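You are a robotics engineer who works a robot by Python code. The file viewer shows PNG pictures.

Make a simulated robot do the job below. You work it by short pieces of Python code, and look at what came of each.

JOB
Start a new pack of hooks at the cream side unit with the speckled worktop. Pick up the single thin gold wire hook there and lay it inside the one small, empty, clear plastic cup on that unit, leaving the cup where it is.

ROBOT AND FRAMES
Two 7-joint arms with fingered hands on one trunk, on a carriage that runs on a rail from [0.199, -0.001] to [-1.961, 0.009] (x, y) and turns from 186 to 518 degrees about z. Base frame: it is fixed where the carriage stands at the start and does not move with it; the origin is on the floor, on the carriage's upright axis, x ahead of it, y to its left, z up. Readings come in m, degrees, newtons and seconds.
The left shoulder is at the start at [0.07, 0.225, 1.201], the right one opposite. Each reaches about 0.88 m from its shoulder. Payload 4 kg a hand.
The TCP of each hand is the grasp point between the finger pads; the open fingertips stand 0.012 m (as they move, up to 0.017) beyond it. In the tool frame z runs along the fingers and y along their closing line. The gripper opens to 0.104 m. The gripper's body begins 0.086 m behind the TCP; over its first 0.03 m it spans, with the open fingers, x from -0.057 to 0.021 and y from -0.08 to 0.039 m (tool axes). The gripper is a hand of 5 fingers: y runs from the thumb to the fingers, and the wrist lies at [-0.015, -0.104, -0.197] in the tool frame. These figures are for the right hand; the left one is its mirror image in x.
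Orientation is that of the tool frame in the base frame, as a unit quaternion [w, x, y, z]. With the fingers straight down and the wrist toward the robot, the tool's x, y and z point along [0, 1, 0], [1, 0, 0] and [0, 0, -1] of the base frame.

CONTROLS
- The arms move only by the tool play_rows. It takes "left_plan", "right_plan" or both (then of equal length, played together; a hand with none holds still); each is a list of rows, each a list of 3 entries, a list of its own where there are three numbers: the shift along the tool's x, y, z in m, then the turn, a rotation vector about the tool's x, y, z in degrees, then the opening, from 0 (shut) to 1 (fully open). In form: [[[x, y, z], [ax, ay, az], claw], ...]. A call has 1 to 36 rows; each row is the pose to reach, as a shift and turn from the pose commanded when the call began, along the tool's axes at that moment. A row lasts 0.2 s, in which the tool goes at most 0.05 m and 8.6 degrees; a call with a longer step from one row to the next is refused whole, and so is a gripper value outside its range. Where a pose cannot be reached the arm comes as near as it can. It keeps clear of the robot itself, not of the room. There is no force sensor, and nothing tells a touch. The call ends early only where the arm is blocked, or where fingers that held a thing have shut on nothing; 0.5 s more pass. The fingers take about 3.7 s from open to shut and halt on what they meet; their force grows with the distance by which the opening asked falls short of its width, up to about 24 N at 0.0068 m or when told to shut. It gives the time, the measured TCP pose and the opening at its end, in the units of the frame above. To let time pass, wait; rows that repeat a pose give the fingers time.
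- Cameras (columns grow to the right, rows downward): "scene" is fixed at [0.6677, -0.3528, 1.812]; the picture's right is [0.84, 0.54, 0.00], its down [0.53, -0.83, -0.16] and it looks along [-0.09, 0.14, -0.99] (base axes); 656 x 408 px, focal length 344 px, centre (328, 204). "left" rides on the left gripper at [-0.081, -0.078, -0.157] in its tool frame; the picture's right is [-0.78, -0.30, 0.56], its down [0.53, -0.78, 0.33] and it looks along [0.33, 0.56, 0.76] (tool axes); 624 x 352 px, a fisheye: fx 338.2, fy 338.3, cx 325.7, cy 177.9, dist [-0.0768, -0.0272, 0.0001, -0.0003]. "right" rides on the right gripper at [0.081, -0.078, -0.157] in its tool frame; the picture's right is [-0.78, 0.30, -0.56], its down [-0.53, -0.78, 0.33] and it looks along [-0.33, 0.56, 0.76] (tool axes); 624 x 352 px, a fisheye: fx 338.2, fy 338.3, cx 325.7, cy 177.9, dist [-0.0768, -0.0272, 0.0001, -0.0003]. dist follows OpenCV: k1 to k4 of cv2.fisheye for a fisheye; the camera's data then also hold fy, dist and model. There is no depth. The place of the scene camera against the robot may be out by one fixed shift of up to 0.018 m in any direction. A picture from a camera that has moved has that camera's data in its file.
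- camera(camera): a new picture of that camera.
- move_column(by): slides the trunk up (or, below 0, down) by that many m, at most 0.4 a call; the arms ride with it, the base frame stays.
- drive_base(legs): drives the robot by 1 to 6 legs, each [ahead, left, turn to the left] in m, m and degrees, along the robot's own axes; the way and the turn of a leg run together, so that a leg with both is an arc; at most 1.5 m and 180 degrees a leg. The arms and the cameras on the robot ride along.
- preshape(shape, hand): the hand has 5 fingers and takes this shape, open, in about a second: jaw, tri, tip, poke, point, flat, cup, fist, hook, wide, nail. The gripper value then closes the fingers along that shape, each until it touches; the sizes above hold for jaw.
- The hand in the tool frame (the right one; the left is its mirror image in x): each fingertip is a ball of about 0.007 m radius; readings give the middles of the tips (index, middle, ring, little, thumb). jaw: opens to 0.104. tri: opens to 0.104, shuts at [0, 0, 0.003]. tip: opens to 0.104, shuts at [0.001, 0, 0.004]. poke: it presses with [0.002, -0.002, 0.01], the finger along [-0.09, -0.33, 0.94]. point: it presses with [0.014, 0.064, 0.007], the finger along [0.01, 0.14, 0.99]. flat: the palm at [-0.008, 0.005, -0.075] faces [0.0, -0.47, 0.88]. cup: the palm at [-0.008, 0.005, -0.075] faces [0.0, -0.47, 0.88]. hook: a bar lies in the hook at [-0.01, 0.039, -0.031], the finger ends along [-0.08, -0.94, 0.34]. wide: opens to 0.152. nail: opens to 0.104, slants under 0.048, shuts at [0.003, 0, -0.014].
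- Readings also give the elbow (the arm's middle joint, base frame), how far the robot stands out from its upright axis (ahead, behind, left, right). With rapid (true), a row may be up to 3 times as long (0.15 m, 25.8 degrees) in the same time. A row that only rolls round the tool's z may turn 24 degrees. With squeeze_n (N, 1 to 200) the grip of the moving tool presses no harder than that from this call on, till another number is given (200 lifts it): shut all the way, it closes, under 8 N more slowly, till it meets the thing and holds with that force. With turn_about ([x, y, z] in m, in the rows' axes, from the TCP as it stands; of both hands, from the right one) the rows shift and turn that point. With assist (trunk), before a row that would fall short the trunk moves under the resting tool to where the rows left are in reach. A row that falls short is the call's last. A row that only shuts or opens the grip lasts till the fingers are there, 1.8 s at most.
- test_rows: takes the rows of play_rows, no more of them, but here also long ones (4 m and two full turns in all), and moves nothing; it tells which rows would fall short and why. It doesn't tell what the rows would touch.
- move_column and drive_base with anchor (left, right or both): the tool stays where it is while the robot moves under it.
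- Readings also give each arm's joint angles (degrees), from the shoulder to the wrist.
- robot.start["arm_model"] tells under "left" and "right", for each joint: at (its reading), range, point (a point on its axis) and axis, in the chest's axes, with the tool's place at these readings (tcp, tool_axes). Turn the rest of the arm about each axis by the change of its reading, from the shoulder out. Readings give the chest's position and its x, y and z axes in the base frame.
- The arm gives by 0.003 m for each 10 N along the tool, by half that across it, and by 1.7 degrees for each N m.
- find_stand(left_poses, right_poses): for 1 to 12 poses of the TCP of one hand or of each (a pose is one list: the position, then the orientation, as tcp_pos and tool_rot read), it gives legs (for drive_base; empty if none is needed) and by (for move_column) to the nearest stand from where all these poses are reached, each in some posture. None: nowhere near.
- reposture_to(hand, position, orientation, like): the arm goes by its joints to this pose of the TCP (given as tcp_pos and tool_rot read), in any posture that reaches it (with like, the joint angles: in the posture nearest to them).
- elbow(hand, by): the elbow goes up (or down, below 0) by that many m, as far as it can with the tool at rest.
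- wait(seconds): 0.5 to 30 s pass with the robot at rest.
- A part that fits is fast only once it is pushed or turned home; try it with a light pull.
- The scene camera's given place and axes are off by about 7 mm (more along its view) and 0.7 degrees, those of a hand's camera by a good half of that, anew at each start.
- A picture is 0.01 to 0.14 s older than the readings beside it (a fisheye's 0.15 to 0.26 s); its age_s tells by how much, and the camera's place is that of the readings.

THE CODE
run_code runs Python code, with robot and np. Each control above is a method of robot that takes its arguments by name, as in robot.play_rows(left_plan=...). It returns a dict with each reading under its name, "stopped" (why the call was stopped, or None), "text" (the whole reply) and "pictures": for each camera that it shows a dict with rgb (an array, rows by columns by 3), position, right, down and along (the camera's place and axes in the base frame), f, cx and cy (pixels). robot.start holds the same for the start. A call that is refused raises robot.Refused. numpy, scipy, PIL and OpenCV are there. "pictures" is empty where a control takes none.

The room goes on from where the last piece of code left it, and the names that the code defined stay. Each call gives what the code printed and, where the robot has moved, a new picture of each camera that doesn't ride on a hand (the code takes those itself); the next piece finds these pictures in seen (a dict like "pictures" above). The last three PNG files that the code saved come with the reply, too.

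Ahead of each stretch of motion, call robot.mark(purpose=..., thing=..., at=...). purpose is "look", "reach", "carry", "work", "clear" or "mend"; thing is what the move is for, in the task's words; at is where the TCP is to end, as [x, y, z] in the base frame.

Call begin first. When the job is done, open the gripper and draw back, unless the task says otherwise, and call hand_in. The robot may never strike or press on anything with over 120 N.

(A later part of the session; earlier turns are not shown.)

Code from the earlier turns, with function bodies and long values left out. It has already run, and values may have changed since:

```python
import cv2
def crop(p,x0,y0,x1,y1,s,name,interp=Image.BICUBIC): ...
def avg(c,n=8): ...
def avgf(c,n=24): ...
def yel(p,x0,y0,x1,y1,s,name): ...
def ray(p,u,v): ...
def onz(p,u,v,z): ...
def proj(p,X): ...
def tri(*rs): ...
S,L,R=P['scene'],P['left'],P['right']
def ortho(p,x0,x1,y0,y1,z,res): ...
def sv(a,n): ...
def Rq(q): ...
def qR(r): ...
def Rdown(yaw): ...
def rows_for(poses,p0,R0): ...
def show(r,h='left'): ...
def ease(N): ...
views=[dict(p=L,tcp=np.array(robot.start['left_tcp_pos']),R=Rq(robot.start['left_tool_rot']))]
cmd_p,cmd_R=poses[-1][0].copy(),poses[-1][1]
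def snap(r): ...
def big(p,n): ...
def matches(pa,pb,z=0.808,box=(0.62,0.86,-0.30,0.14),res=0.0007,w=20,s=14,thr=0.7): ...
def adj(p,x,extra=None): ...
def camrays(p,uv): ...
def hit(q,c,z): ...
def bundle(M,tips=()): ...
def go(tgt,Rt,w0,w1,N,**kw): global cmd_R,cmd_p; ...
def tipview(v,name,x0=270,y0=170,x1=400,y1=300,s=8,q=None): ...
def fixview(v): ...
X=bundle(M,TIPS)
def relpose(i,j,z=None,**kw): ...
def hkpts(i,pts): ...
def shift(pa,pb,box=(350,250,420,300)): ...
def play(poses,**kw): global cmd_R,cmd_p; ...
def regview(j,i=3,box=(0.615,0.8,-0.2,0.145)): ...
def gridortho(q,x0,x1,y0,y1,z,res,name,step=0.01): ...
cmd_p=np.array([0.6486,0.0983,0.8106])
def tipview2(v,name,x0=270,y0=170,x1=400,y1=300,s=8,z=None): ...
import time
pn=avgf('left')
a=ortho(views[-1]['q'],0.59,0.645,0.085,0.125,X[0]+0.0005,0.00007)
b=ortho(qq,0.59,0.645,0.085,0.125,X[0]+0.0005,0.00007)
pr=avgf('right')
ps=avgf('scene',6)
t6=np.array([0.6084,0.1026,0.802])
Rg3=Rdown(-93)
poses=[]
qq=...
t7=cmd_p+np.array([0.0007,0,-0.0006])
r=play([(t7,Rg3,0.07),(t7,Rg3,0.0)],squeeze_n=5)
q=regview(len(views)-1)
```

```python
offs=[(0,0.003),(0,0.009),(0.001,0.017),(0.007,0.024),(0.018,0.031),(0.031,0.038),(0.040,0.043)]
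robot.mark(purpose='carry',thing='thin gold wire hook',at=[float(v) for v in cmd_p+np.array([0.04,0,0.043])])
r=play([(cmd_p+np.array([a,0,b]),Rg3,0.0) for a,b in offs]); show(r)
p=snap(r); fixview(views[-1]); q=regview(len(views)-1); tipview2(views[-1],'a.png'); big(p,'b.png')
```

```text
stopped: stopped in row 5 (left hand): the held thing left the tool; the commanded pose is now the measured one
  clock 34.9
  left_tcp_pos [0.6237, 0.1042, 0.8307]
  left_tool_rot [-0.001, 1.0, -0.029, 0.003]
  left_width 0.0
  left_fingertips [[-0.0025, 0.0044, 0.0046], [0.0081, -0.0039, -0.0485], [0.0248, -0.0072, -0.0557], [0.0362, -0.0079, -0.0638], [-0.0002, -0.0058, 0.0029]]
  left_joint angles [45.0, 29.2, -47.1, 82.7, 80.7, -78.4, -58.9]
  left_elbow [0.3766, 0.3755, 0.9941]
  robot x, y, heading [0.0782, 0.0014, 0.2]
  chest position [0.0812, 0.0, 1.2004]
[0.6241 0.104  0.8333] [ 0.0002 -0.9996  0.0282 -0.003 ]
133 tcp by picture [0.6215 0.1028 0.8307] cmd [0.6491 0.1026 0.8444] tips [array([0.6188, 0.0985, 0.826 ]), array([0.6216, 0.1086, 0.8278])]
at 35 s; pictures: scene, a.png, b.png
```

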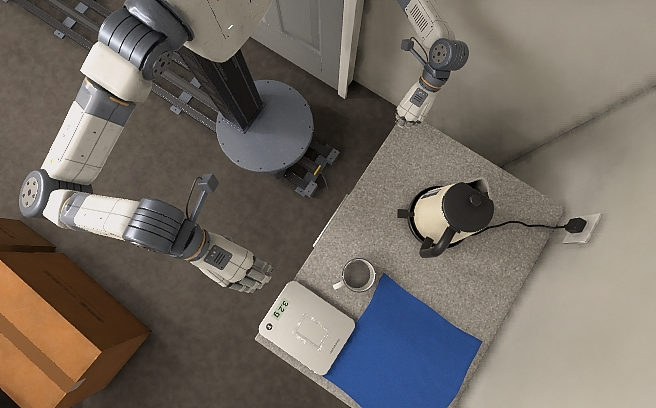

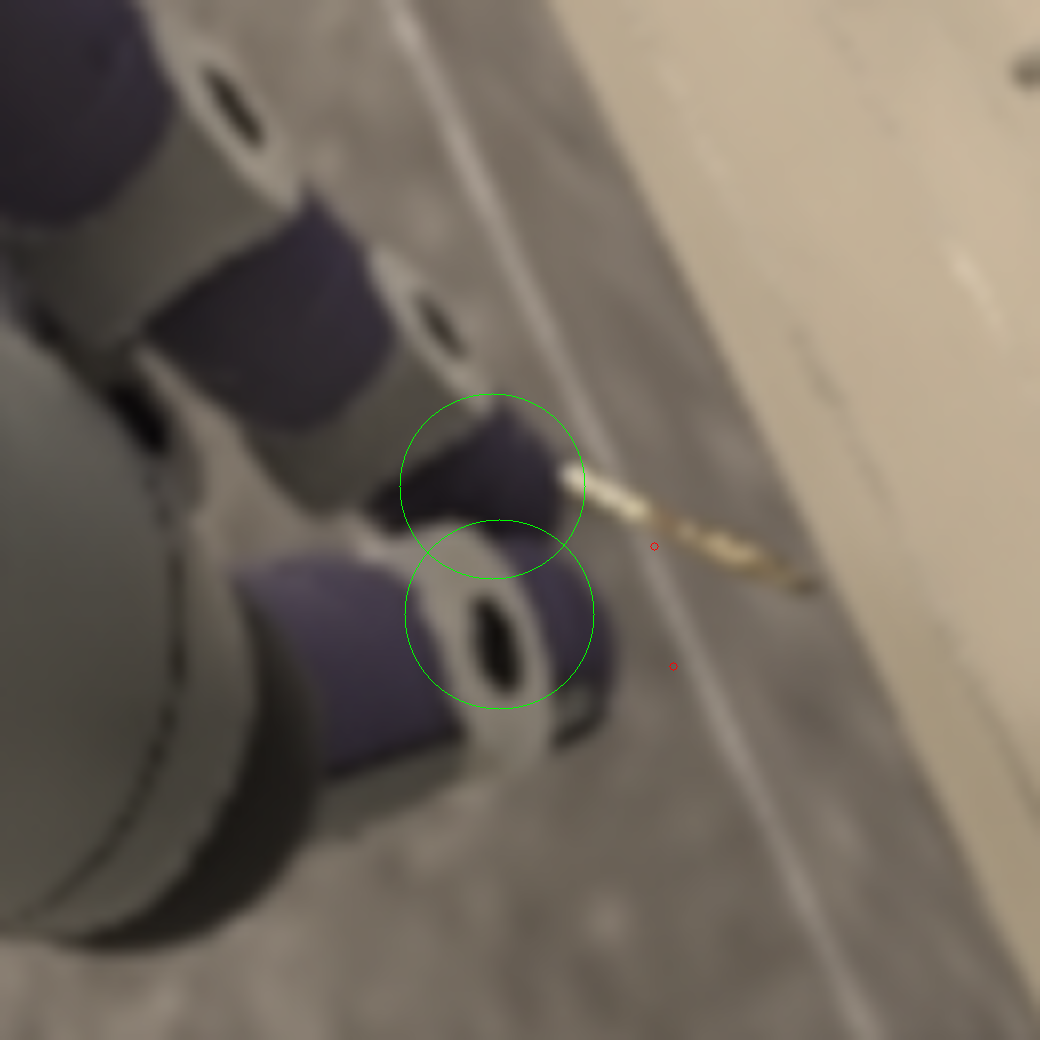

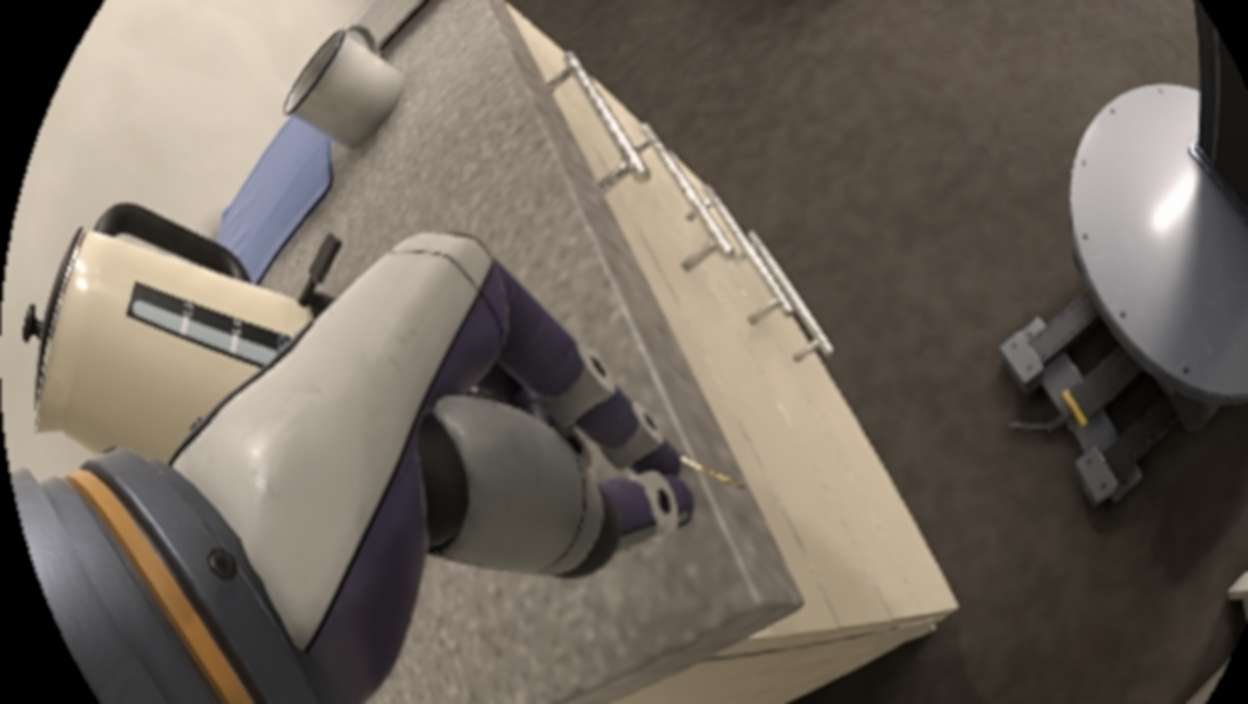

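```python
ims=[robot.camera(camera='left')['pictures']['left']['rgb'] for i in range(3)]
pn=avgf('left'); big(pn,'a.png')
crop(pn,300,190,420,290,9,'b.png')
ps=avgf('scene',6); crop(ps,300,70,450,200,7,'c.png')
```

```text
at 35 s; pictures: a.png, b.png, c.png
```

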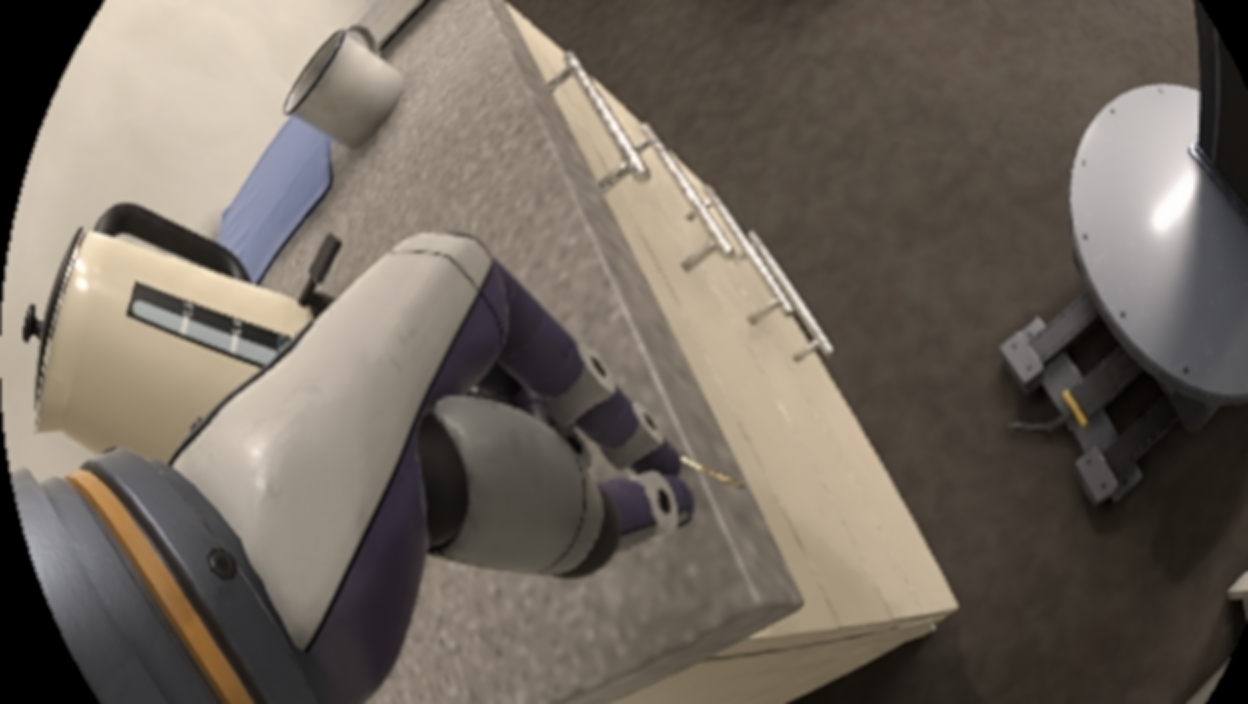

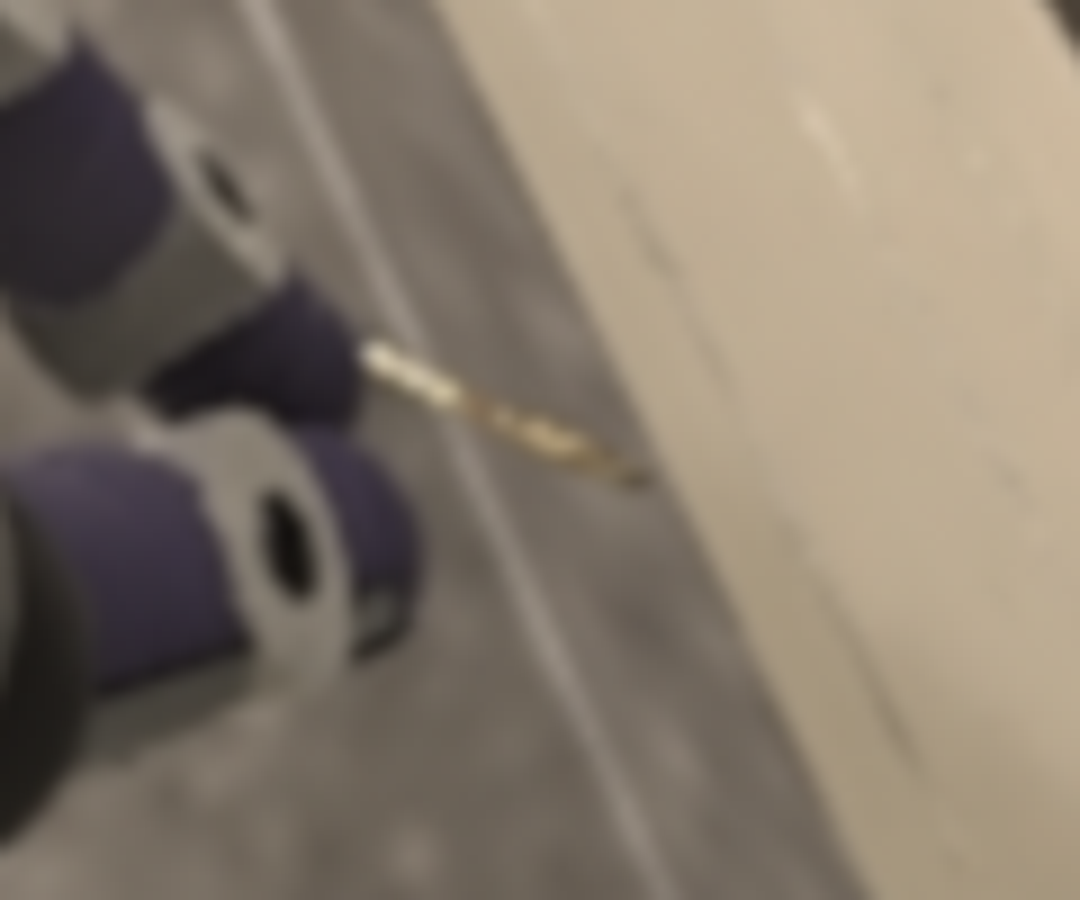

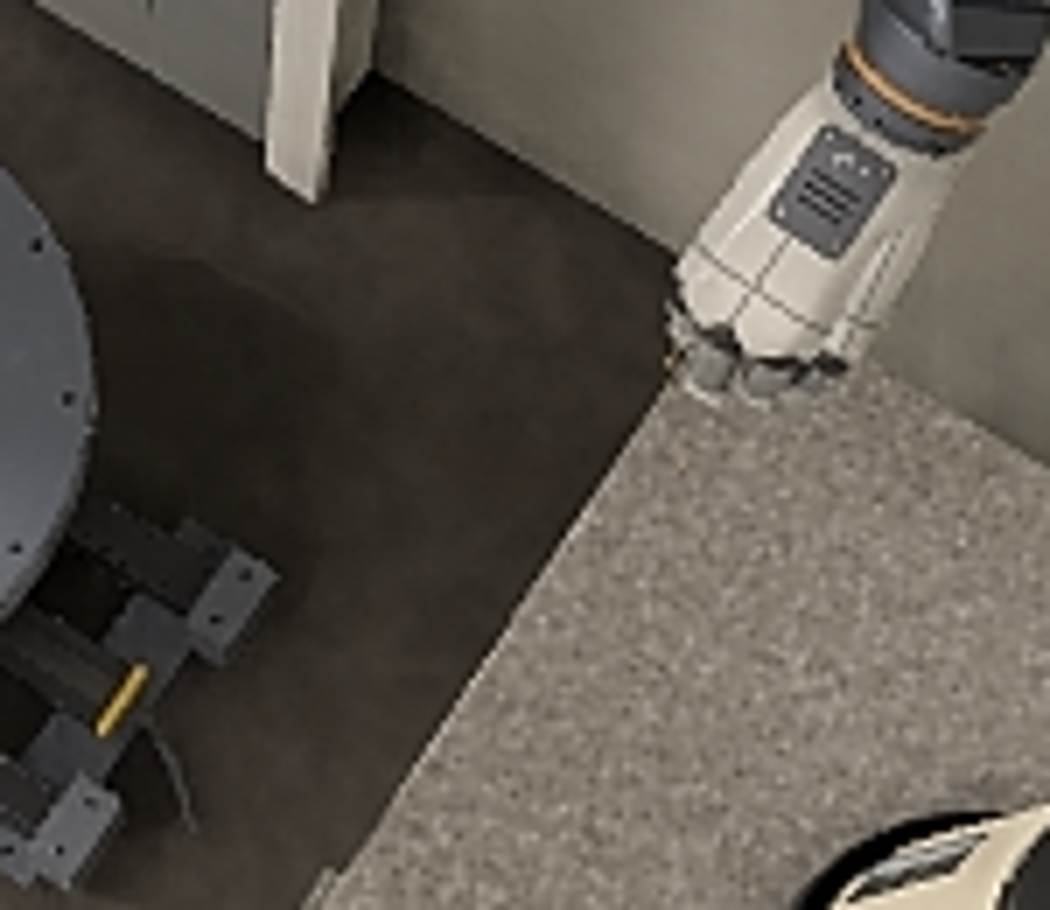

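```python
q=dict(views[-1]['q']); q['f32']=pn['f32']
gridortho(q,0.585,0.695,0.04,0.15,X[0]+0.0005,0.0001,'a.png')
yel(ps,380,105,430,155,18,'b.png')
d=ps['f32']*(S['f32'][140:170,400:430].mean()/ps['f32'][140:170,400:430].mean())-S['f32']
sv(cv2.resize(128+4*d[105:155,380:430],None,fx=18,fy=18,interpolation=cv2.INTER_NEAREST),'c.png')
off=np.array([0.6985,0.092,0.8018])-onz(S,418.3,137,0.8018);print(off)
print(onz(S,396.6,136,0.8018)+off,onz(S,395.5,121,0.8018)+off,q['position'])
```

```text
[-0.0021 -0.0187  0.    ]
[0.6407 0.0589 0.8018] [0.613  0.0988 0.8018] [0.5429 0.1889 0.9903]
at 35 s; pictures: a.png, b.png, c.png
```

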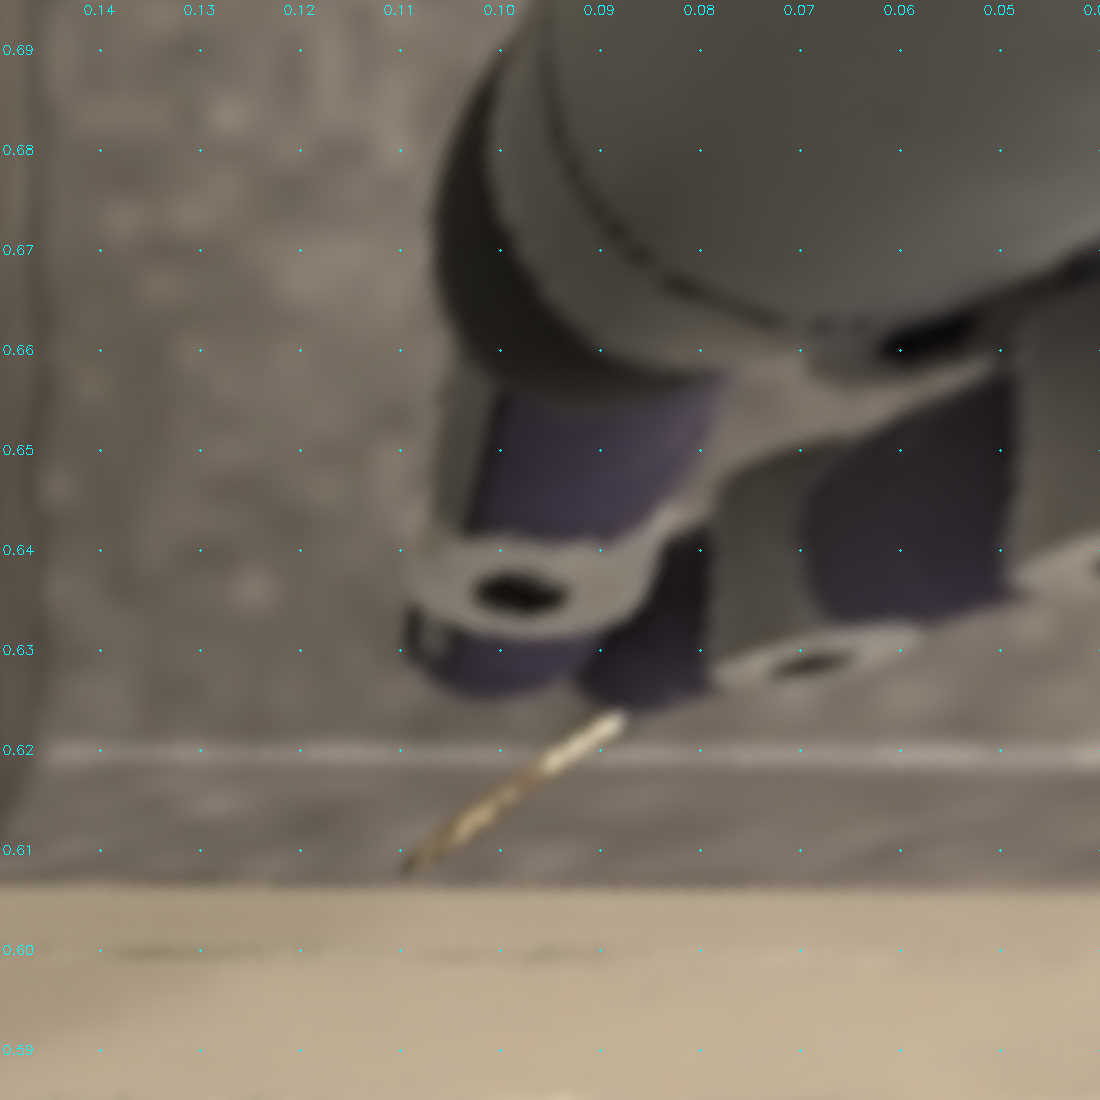

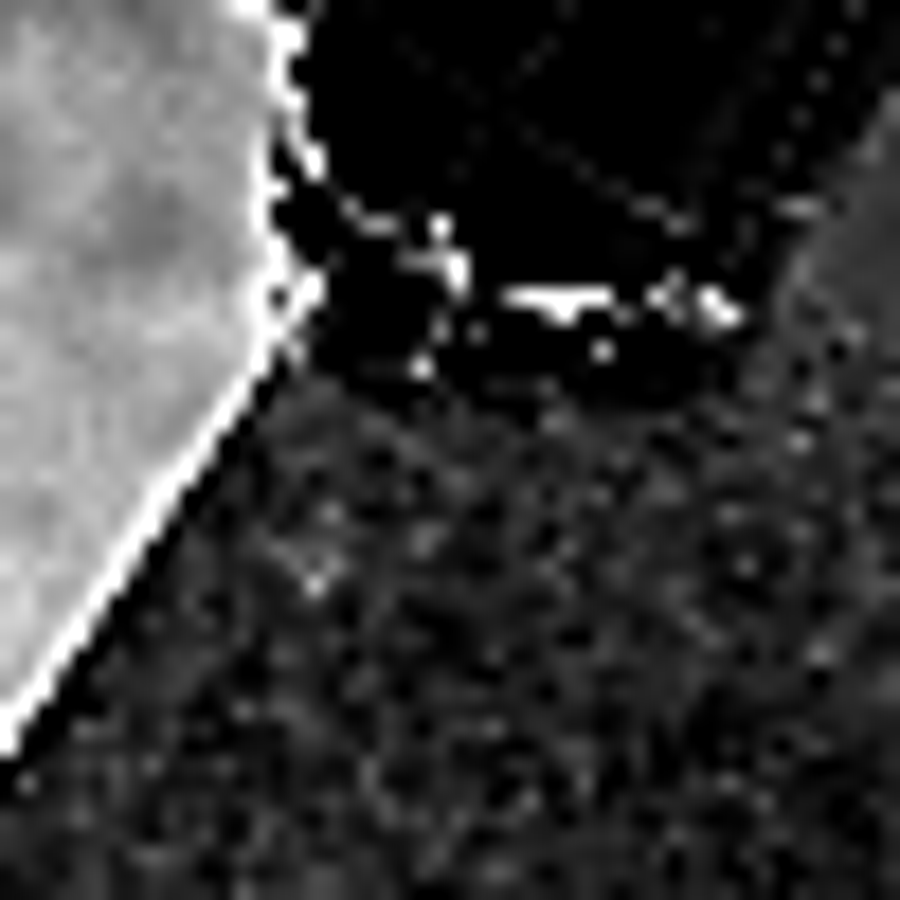

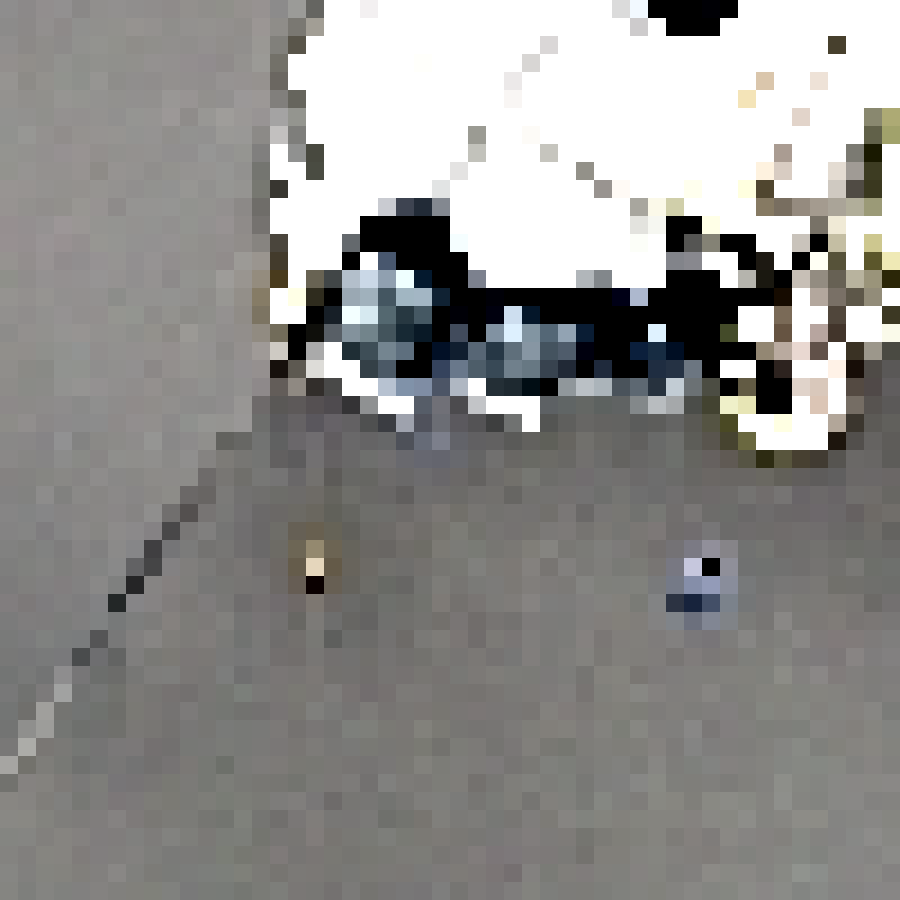

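```python
robot.mark(purpose='mend',thing='thin gold wire hook',at=[0.633,0.082,0.806])
r=robot.preshape(shape='nail',hand='left'); show(r)
cmd_p=np.array(r['left_tcp_pos'])
p=snap(r); fixview(views[-1]); q=regview(len(views)-1)
gridortho(q,0.585,0.695,0.04,0.15,X[0]+0.0005,0.0001,'a.png'); print(q['position'])
```

```text
stopped: None
  clock 35.8
  left_tcp_pos [0.6237, 0.1042, 0.8309]
  left_tool_rot [-0.001, 1.0, -0.029, 0.003]
  left_width 0.0949
  left_fingertips [[-0.0004, 0.0541, 0.0032], [0.0081, -0.0039, -0.0485], [0.0248, -0.0072, -0.0557], [0.0374, -0.0081, -0.0634], [0.0002, -0.0583, 0.0014]]
  left_joint angles [45.1, 29.2, -47.1, 82.7, 80.6, -78.4, -58.9]
  left_elbow [0.3766, 0.3755, 0.9941]
  robot x, y, heading [0.0782, 0.0014, 0.2]
  chest position [0.0809, 0.0002, 1.2004]
[0.6241 0.104  0.8334] [ 0.0003 -0.9996  0.0285 -0.0033]
126 tcp by picture [0.6249 0.1028 0.8323] cmd [0.6237 0.1042 0.8309] tips [array([0.6214, 0.0488, 0.8292]), array([0.6285, 0.161 , 0.8309])]
[0.5464 0.1889 0.992 ]
at 38 s; pictures: scene, a.png
```

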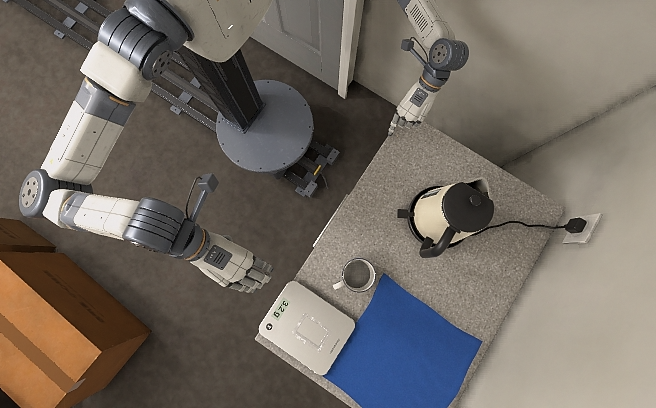

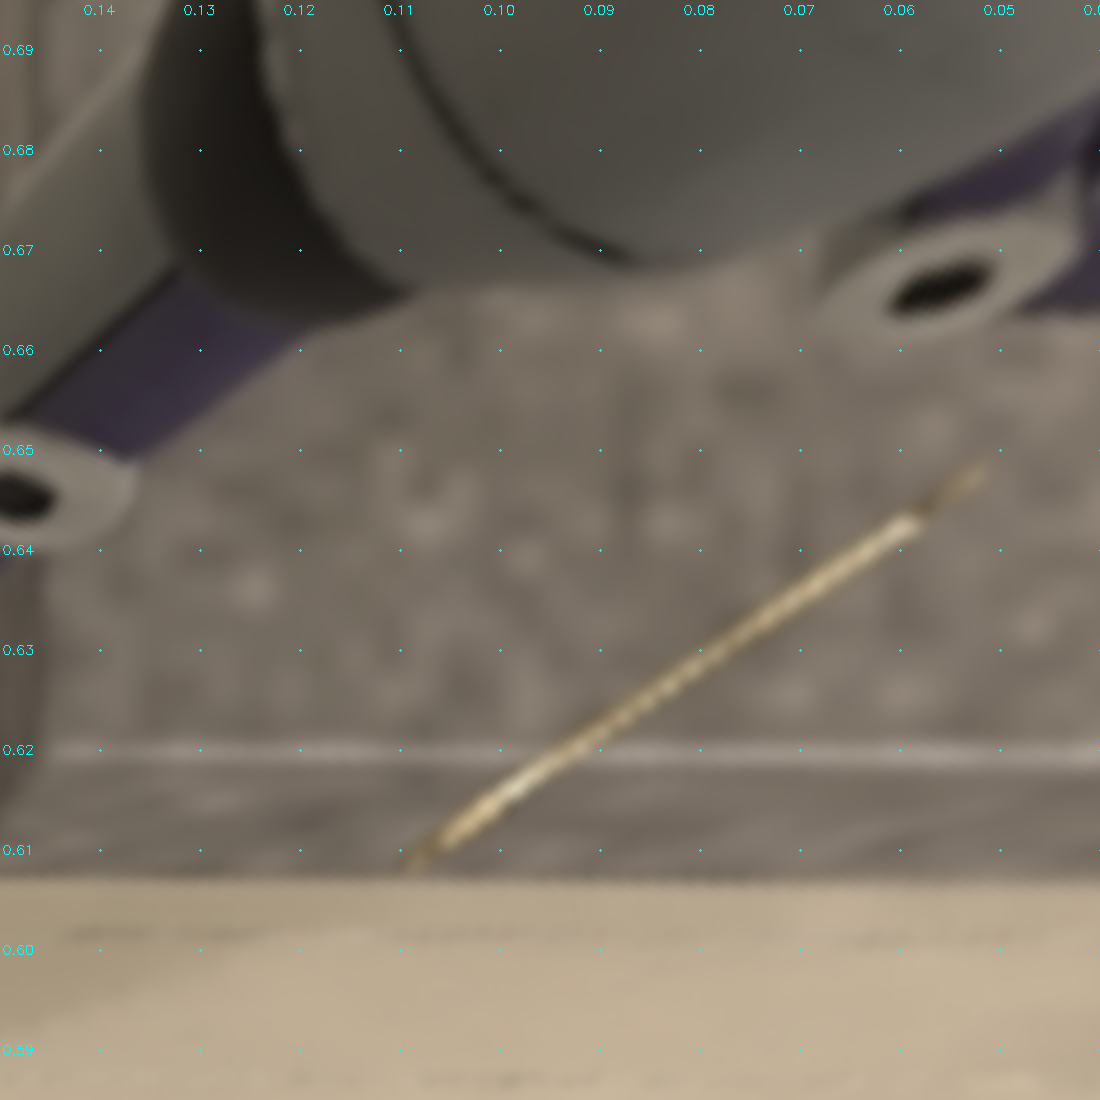

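```python
t8=np.array([0.6318,0.0824,0.7918])
robot.mark(purpose='mend',thing='thin gold wire hook',at=[float(v) for v in t8])
poses=[]
for i,t in enumerate(ease(16)):
    qq=cmd_p+(t8-cmd_p)*t; qq[2]=cmd_p[2]+(0.822-cmd_p[2])*(i+1)/16; poses.append((qq,Rg3,max(0.23,0.95-0.054*(i+1))))
for z in (0.819,0.815,0.810,0.805,0.800,0.796,0.7935,0.7922,0.7918): poses.append((np.array([t8[0],t8[1],z]),Rg3,0.23))
r=play(poses); show(r)
p=snap(r); fixview(views[-1]); q=regview(len(views)-1); tipview2(views[-1],'b.png')
gridortho(q,0.585,0.695,0.04,0.15,X[0]+0.0005,0.0001,'a.png')
```

```text
stopped: None
  clock 42.9
  left_tcp_pos [0.633, 0.082, 0.7932]
  left_tool_rot [-0.001, 1.0, -0.029, 0.003]
  left_width 0.0243
  left_fingertips [[-0.0031, 0.0191, -0.0144], [0.0092, -0.005, -0.0479], [0.0248, -0.0071, -0.0552], [0.0377, -0.0085, -0.0623], [-0.0025, -0.02, -0.015]]
  left_joint angles [44.1, 24.7, -48.9, 76.1, 78.3, -74.9, -62.3]
  left_elbow [0.3786, 0.3528, 0.9852]
  robot x, y, heading [0.0782, 0.0014, 0.2]
  chest position [0.0809, 0.0002, 1.2004]
[0.6313 0.0806 0.7931] [ 0.0002 -0.9996  0.0278 -0.0032]
115 tcp by picture [0.6327 0.0812 0.7946] cmd [0.6318 0.0824 0.7918] tips [array([0.6284, 0.0623, 0.809 ]), array([0.6313, 0.1013, 0.8096])]
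at 43 s; pictures: scene, b.png, a.png
```

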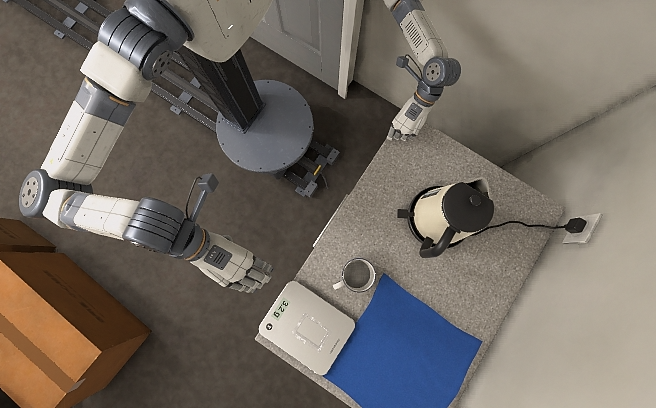

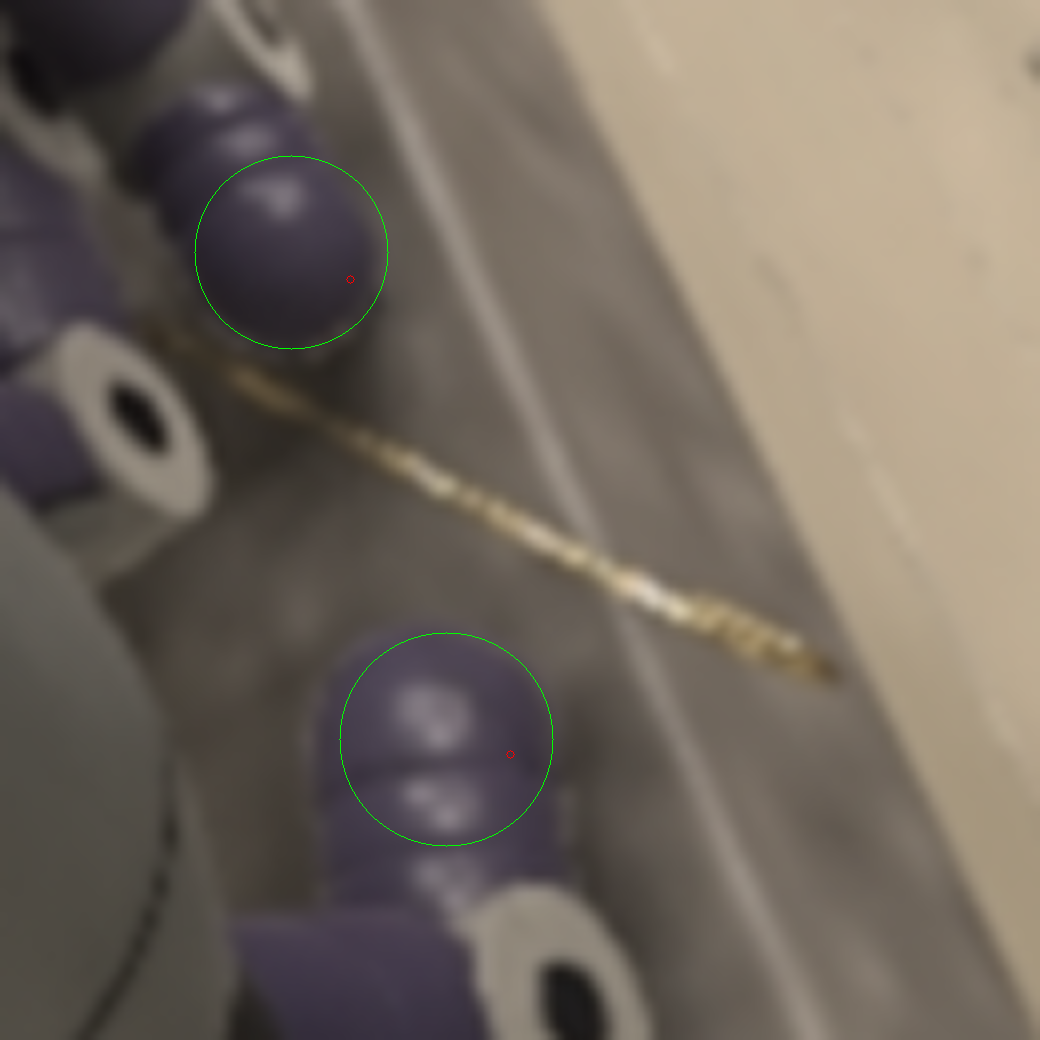

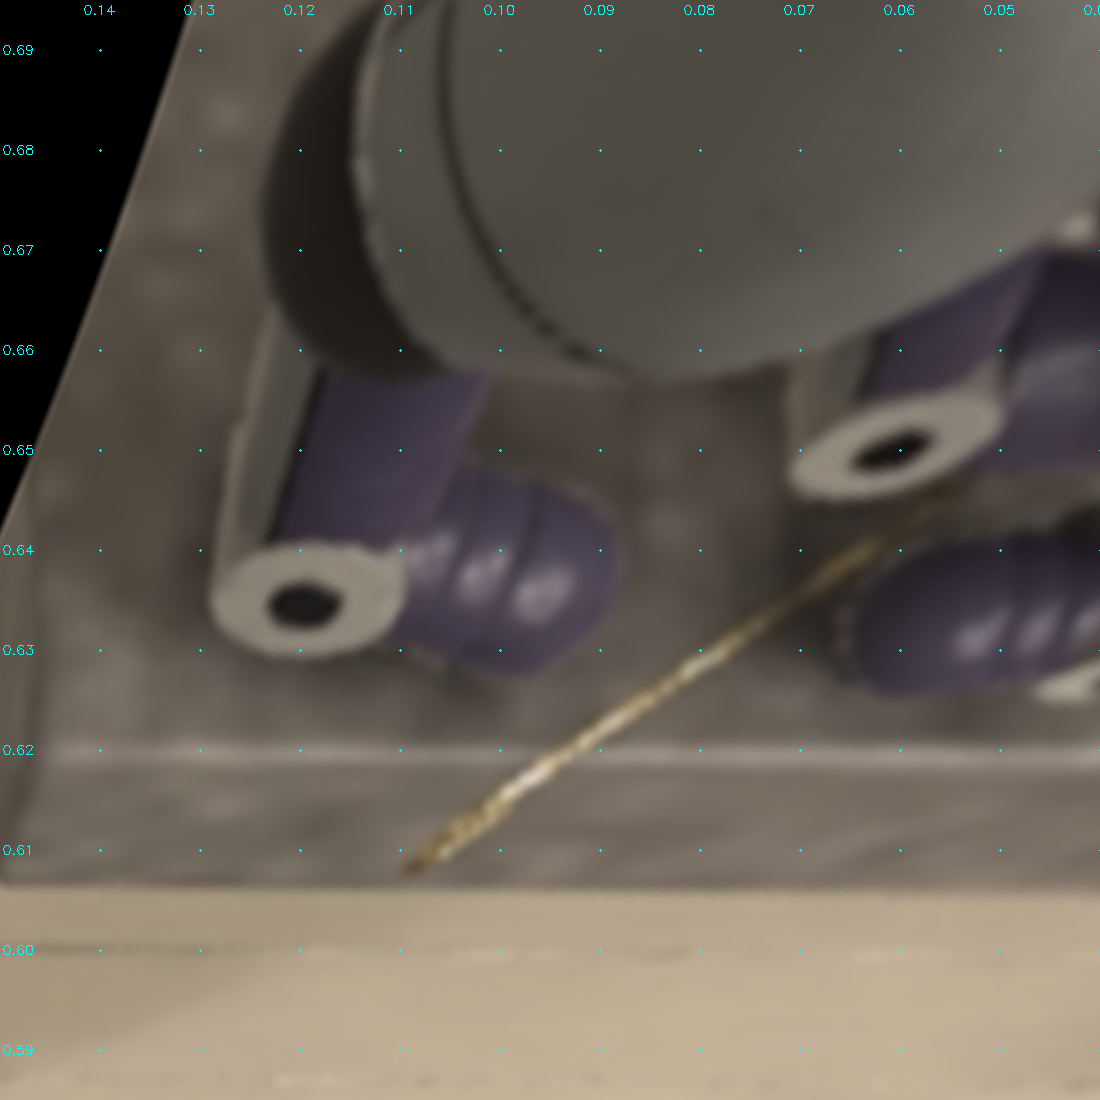

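```python
t9=cmd_p+np.array([0.0065,0.0155,-0.0002])
robot.mark(purpose='mend',thing='thin gold wire hook',at=[float(v) for v in t9])
r=go(t9,Rg3,0.23,0.23,7); show(r)
p=snap(r); fixview(views[-1]); q=regview(len(views)-1)
gridortho(q,0.585,0.695,0.04,0.15,X[0]+0.0005,0.0001,'a.png')
```

```text
stopped: None
  clock 44.8
  left_tcp_pos [0.638, 0.0976, 0.7935]
  left_tool_rot [-0.001, 1.0, -0.029, 0.003]
  left_width 0.0235
  left_fingertips [[-0.001, 0.0189, -0.0134], [0.0092, -0.005, -0.0479], [0.0248, -0.0071, -0.0552], [0.0377, -0.0085, -0.0623], [-0.0025, -0.02, -0.015]]
  left_joint angles [44.5, 25.6, -48.0, 74.5, 79.5, -75.7, -64.5]
  left_elbow [0.3801, 0.3617, 0.9865]
  robot x, y, heading [0.0782, 0.0014, 0.2]
  chest position [0.0807, 0.0, 1.2004]
[0.6391 0.098  0.7941] [ 0.0004 -0.9996  0.0281 -0.0039]
130 tcp by picture [0.6395 0.097  0.7945] cmd [0.6383 0.0979 0.7916] tips [array([0.6373, 0.0782, 0.8079]), array([0.6381, 0.1171, 0.8095])]
at 45 s; pictures: scene, a.png
```

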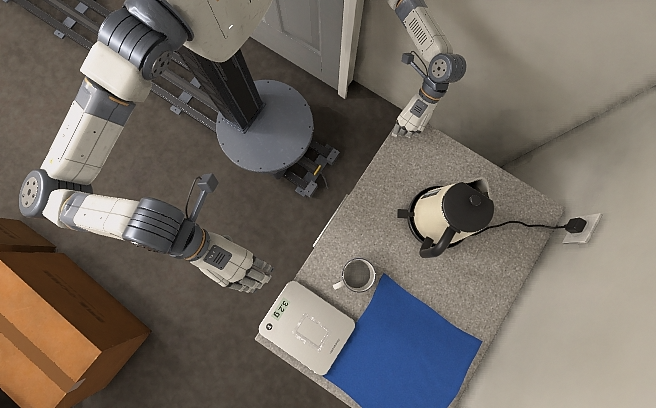

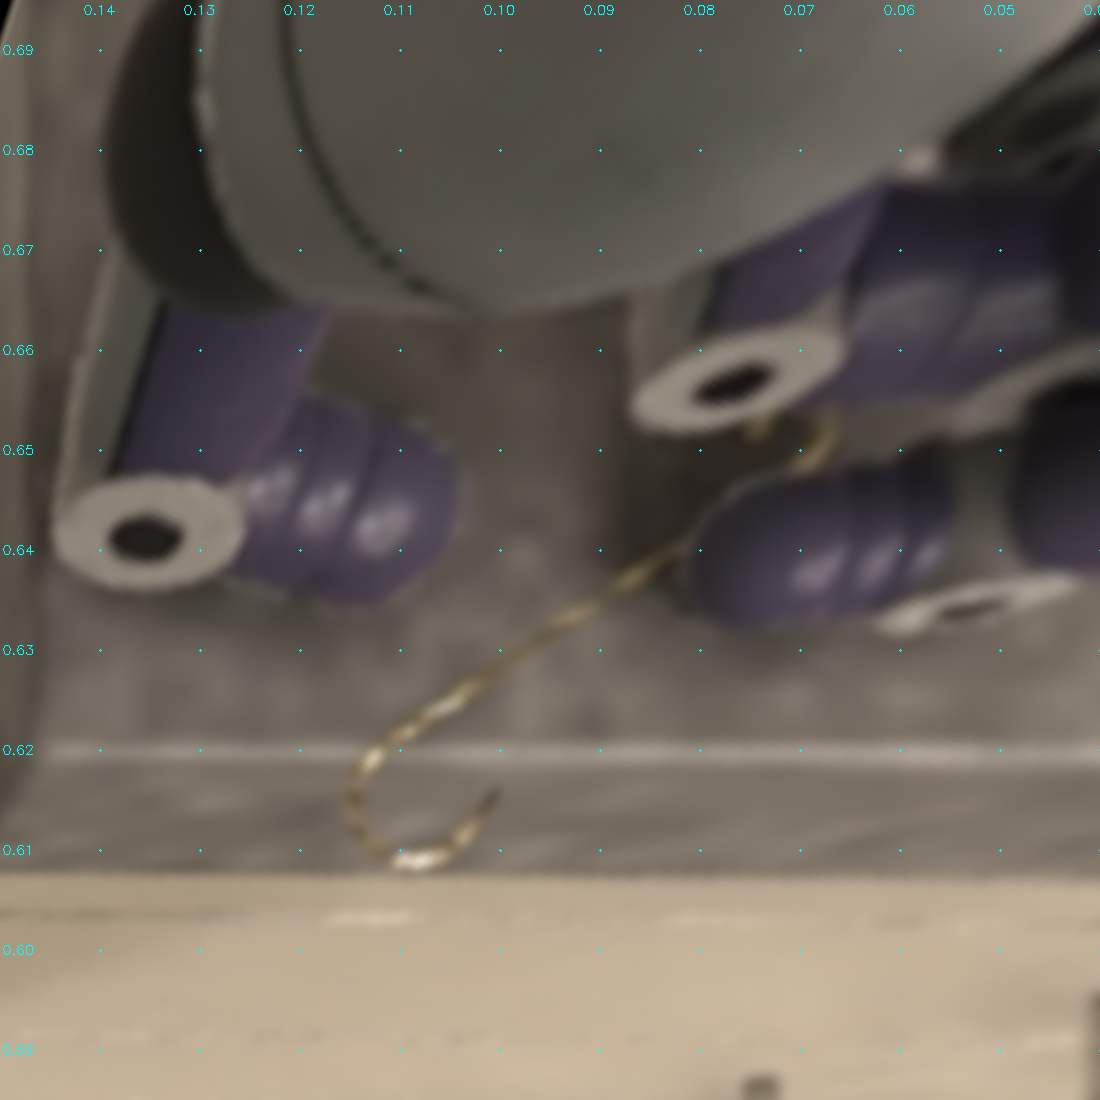

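```python
t10=cmd_p+np.array([-0.0005,-0.009,0.0])
robot.mark(purpose='mend',thing='thin gold wire hook',at=[float(v) for v in t10])
poses=[(cmd_p+(t10-cmd_p)*s,Rg3,w) for s,w in [(0.25,0.19),(0.55,0.15),(0.85,0.12),(1,0.06),(1,0.0)]]
r=play(poses,squeeze_n=3); show(r)
p=snap(r); fixview(views[-1]); q=regview(len(views)-1)
gridortho(q,0.585,0.695,0.04,0.15,X[0]+0.0005,0.0001,'a.png')
```

```text
stopped: None
  clock 47.1
  left_tcp_pos [0.6374, 0.0888, 0.7927]
  left_tool_rot [-0.001, 1.0, -0.029, 0.003]
  left_width 0.0014
  left_fingertips [[-0.0037, 0.0042, -0.0155], [0.007, -0.0037, -0.0515], [0.024, -0.0073, -0.0587], [0.0363, -0.0079, -0.0654], [-0.003, -0.01, -0.0158]]
  left_joint angles [44.5, 24.7, -48.4, 74.5, 78.8, -75.3, -63.7]
  left_elbow [0.3797, 0.3548, 0.987]
  robot x, y, heading [0.0782, 0.0014, 0.2]
  chest position [0.0808, 0.0001, 1.2004]
[0.6374 0.0891 0.793 ] [ 0.0008 -0.9996  0.0288 -0.0038]
126 tcp by picture [0.6387 0.0881 0.7932] cmd [0.6378 0.0889 0.7916] tips [array([0.6347, 0.0841, 0.8087]), array([0.6362, 0.0982, 0.809 ])]
at 47 s; pictures: scene, a.png
```

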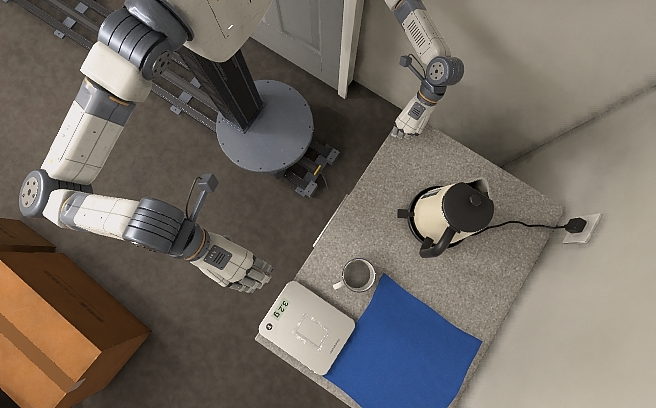

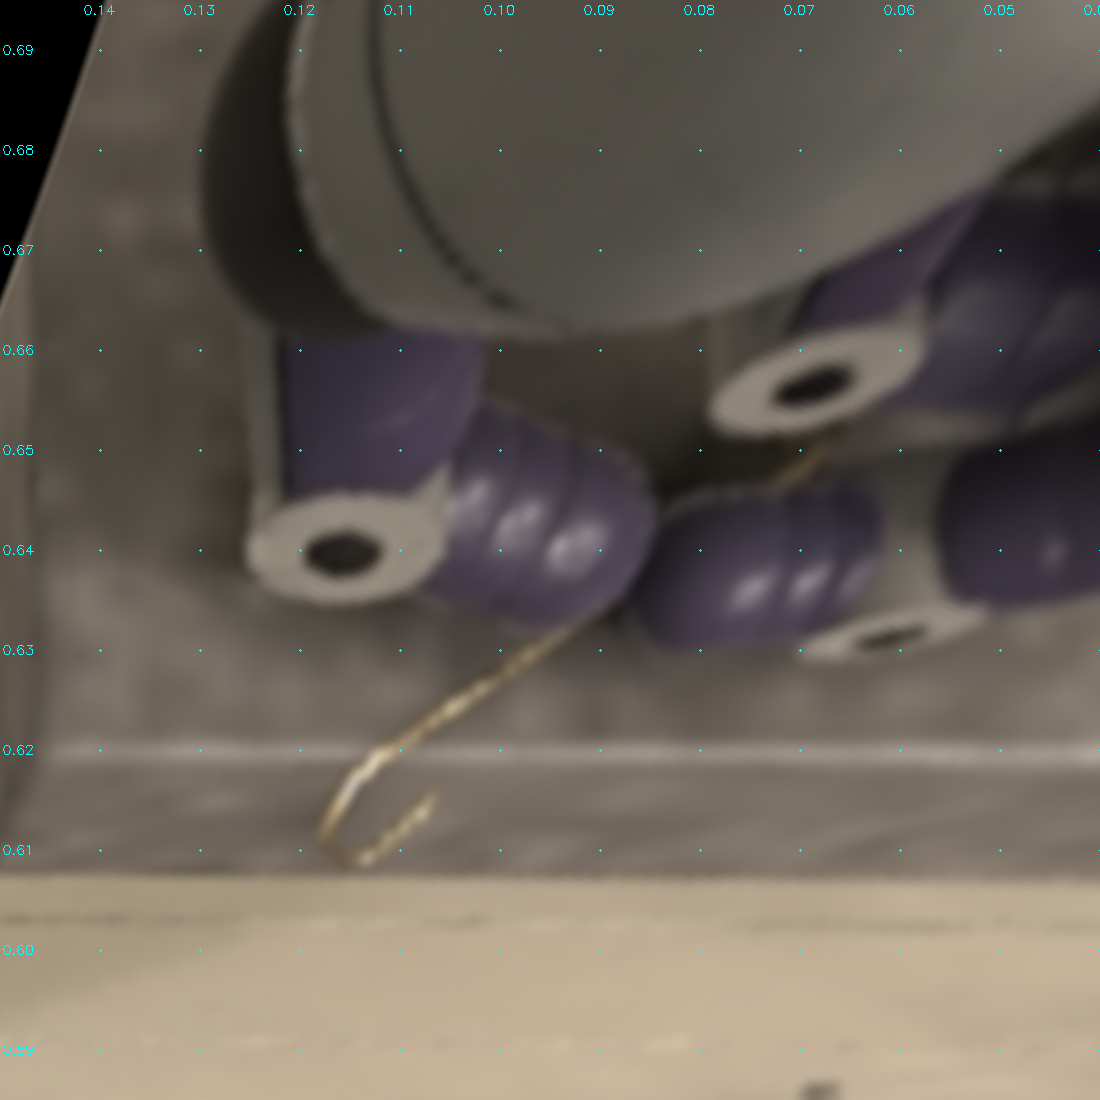

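```python
n0=np.array([0.6353,0.0889]); c0=cmd_p.copy(); poses=[]
for th,s in [(-55,30),(-54,34),(-49,36),(-42,36),(-34,36),(-26,36),(-19,36),(-13,36),(-9,36),(-8,36)]:
    f=(th+55)/47; T=np.array([0.620,0.111])*(1-f)+np.array([0.615,0.110])*f
    n=T+s*0.001*np.array([np.cos(np.radians(th)),np.sin(np.radians(th))])
    poses.append((c0+np.r_[n-n0,-0.0007],Rg3,0.0))
robot.mark(purpose='mend',thing='thin gold wire hook',at=[float(v) for v in poses[-1][0]])
r=play(poses); show(r)
p=snap(r); fixview(views[-1]); q=regview(len(views)-1)
gridortho(q,0.585,0.695,0.04,0.15,X[0]+0.0005,0.0001,'a.png')
```

```text
stopped: None
  clock 49.5
  left_tcp_pos [0.653, 0.103, 0.7925]
  left_tool_rot [-0.001, 1.0, -0.029, 0.004]
  left_width 0.0
  left_fingertips [[-0.0041, 0.0036, -0.0146], [0.0086, -0.0038, -0.0523], [0.025, -0.0063, -0.0602], [0.0363, -0.0067, -0.0664], [-0.0013, -0.009, -0.0162]]
  left_joint angles [46.0, 24.4, -47.6, 70.2, 79.9, -76.3, -67.3]
  left_elbow [0.3875, 0.3521, 0.9894]
  robot x, y, heading [0.0782, 0.0014, 0.2]
  chest position [0.0807, 0.0, 1.2004]
[0.653  0.102  0.7933] [-0.0001 -0.9996  0.0288 -0.0036]
147 tcp by picture [0.6545 0.1022 0.7937] cmd [0.6531 0.105  0.7909] tips [array([0.6501, 0.0988, 0.8083]), array([0.6536, 0.1113, 0.8099])]
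at 50 s; pictures: scene, a.png
```

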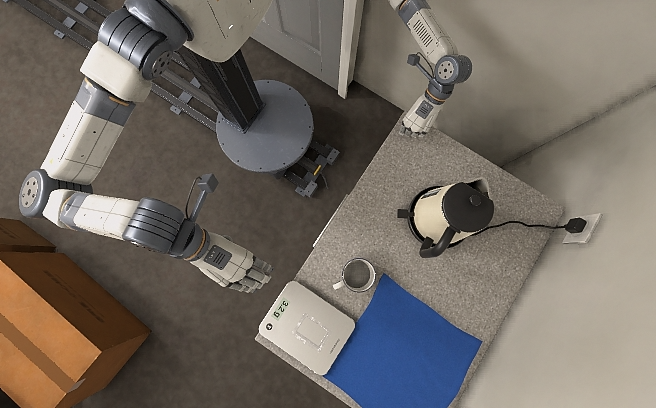

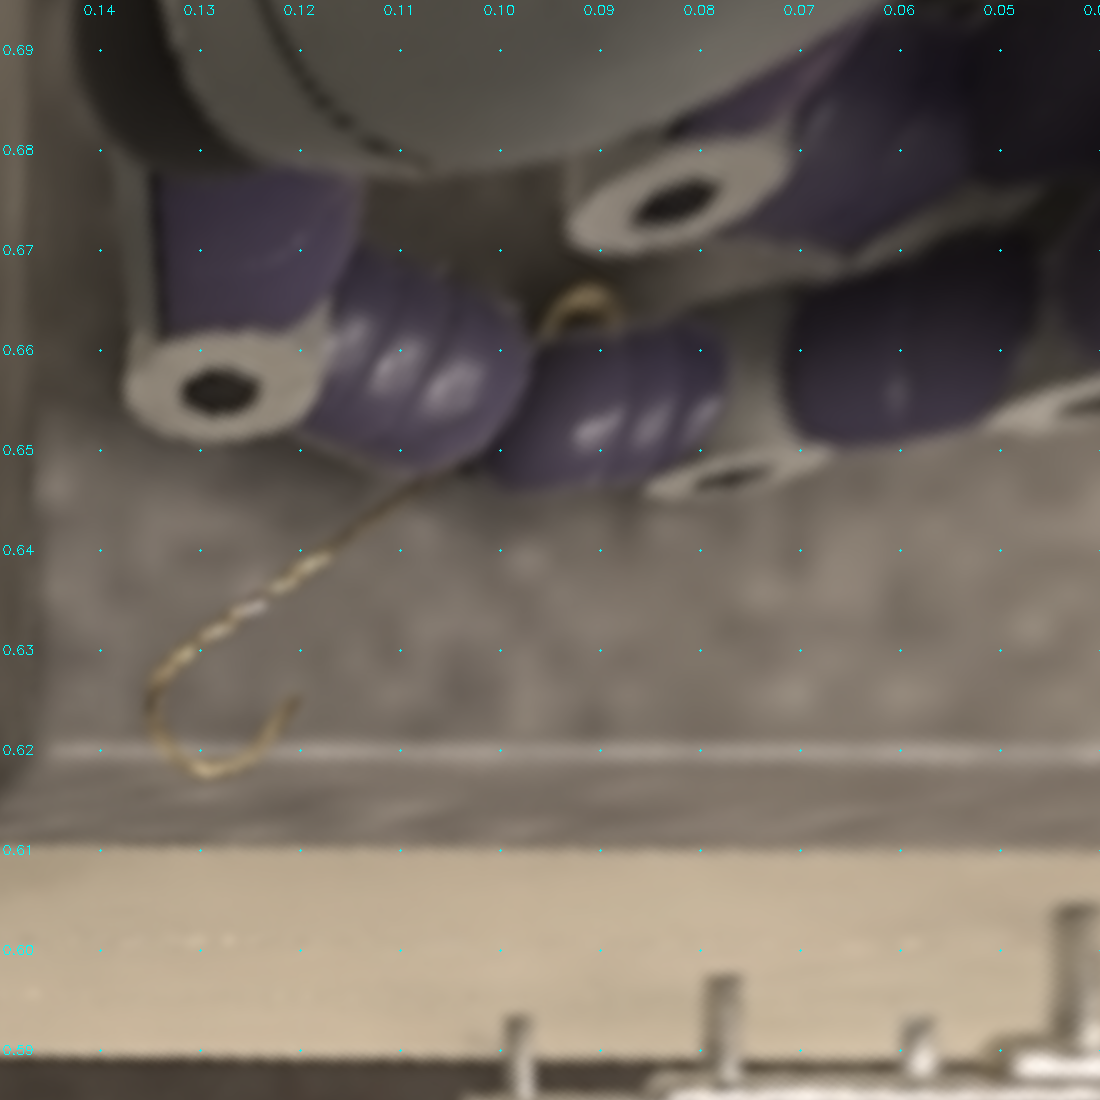

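```python
robot.mark(purpose='mend',thing='thin gold wire hook',at=[float(v) for v in cmd_p+np.array([0,0,0.011])])
r=play([(cmd_p+np.array([0,0,d]),cmd_R,0.0) for d in (0.003,0.008,0.011)]); show(r)
p=snap(r); fixview(views[-1]); q=regview(len(views)-1)
gridortho(q,0.585,0.695,0.06,0.17,X[0]+0.0005,0.0001,'a.png')
```

```text
stopped: None
  clock 50.5
  left_tcp_pos [0.6522, 0.1039, 0.8029]
  left_tool_rot [-0.001, 1.0, -0.029, 0.003]
  left_width 0.0
  left_fingertips [[-0.0041, 0.0036, -0.0146], [0.0086, -0.0038, -0.0523], [0.025, -0.0063, -0.0602], [0.0363, -0.0067, -0.0664], [-0.0013, -0.009, -0.0162]]
  left_joint angles [46.5, 24.9, -47.3, 71.5, 80.1, -77.2, -66.1]
  left_elbow [0.3903, 0.3555, 0.9917]
  robot x, y, heading [0.0782, 0.0014, 0.2]
  chest position [0.0809, 0.0002, 1.2004]
[0.6533 0.1051 0.8041] [ 0.0003 -0.9996  0.0282 -0.0041]
153 tcp by picture [0.6538 0.1035 0.8033] cmd [0.6531 0.105  0.8019] tips [array([0.6494, 0.1001, 0.8179]), array([0.6529, 0.1126, 0.8195])]
at 51 s; pictures: scene, a.png
```

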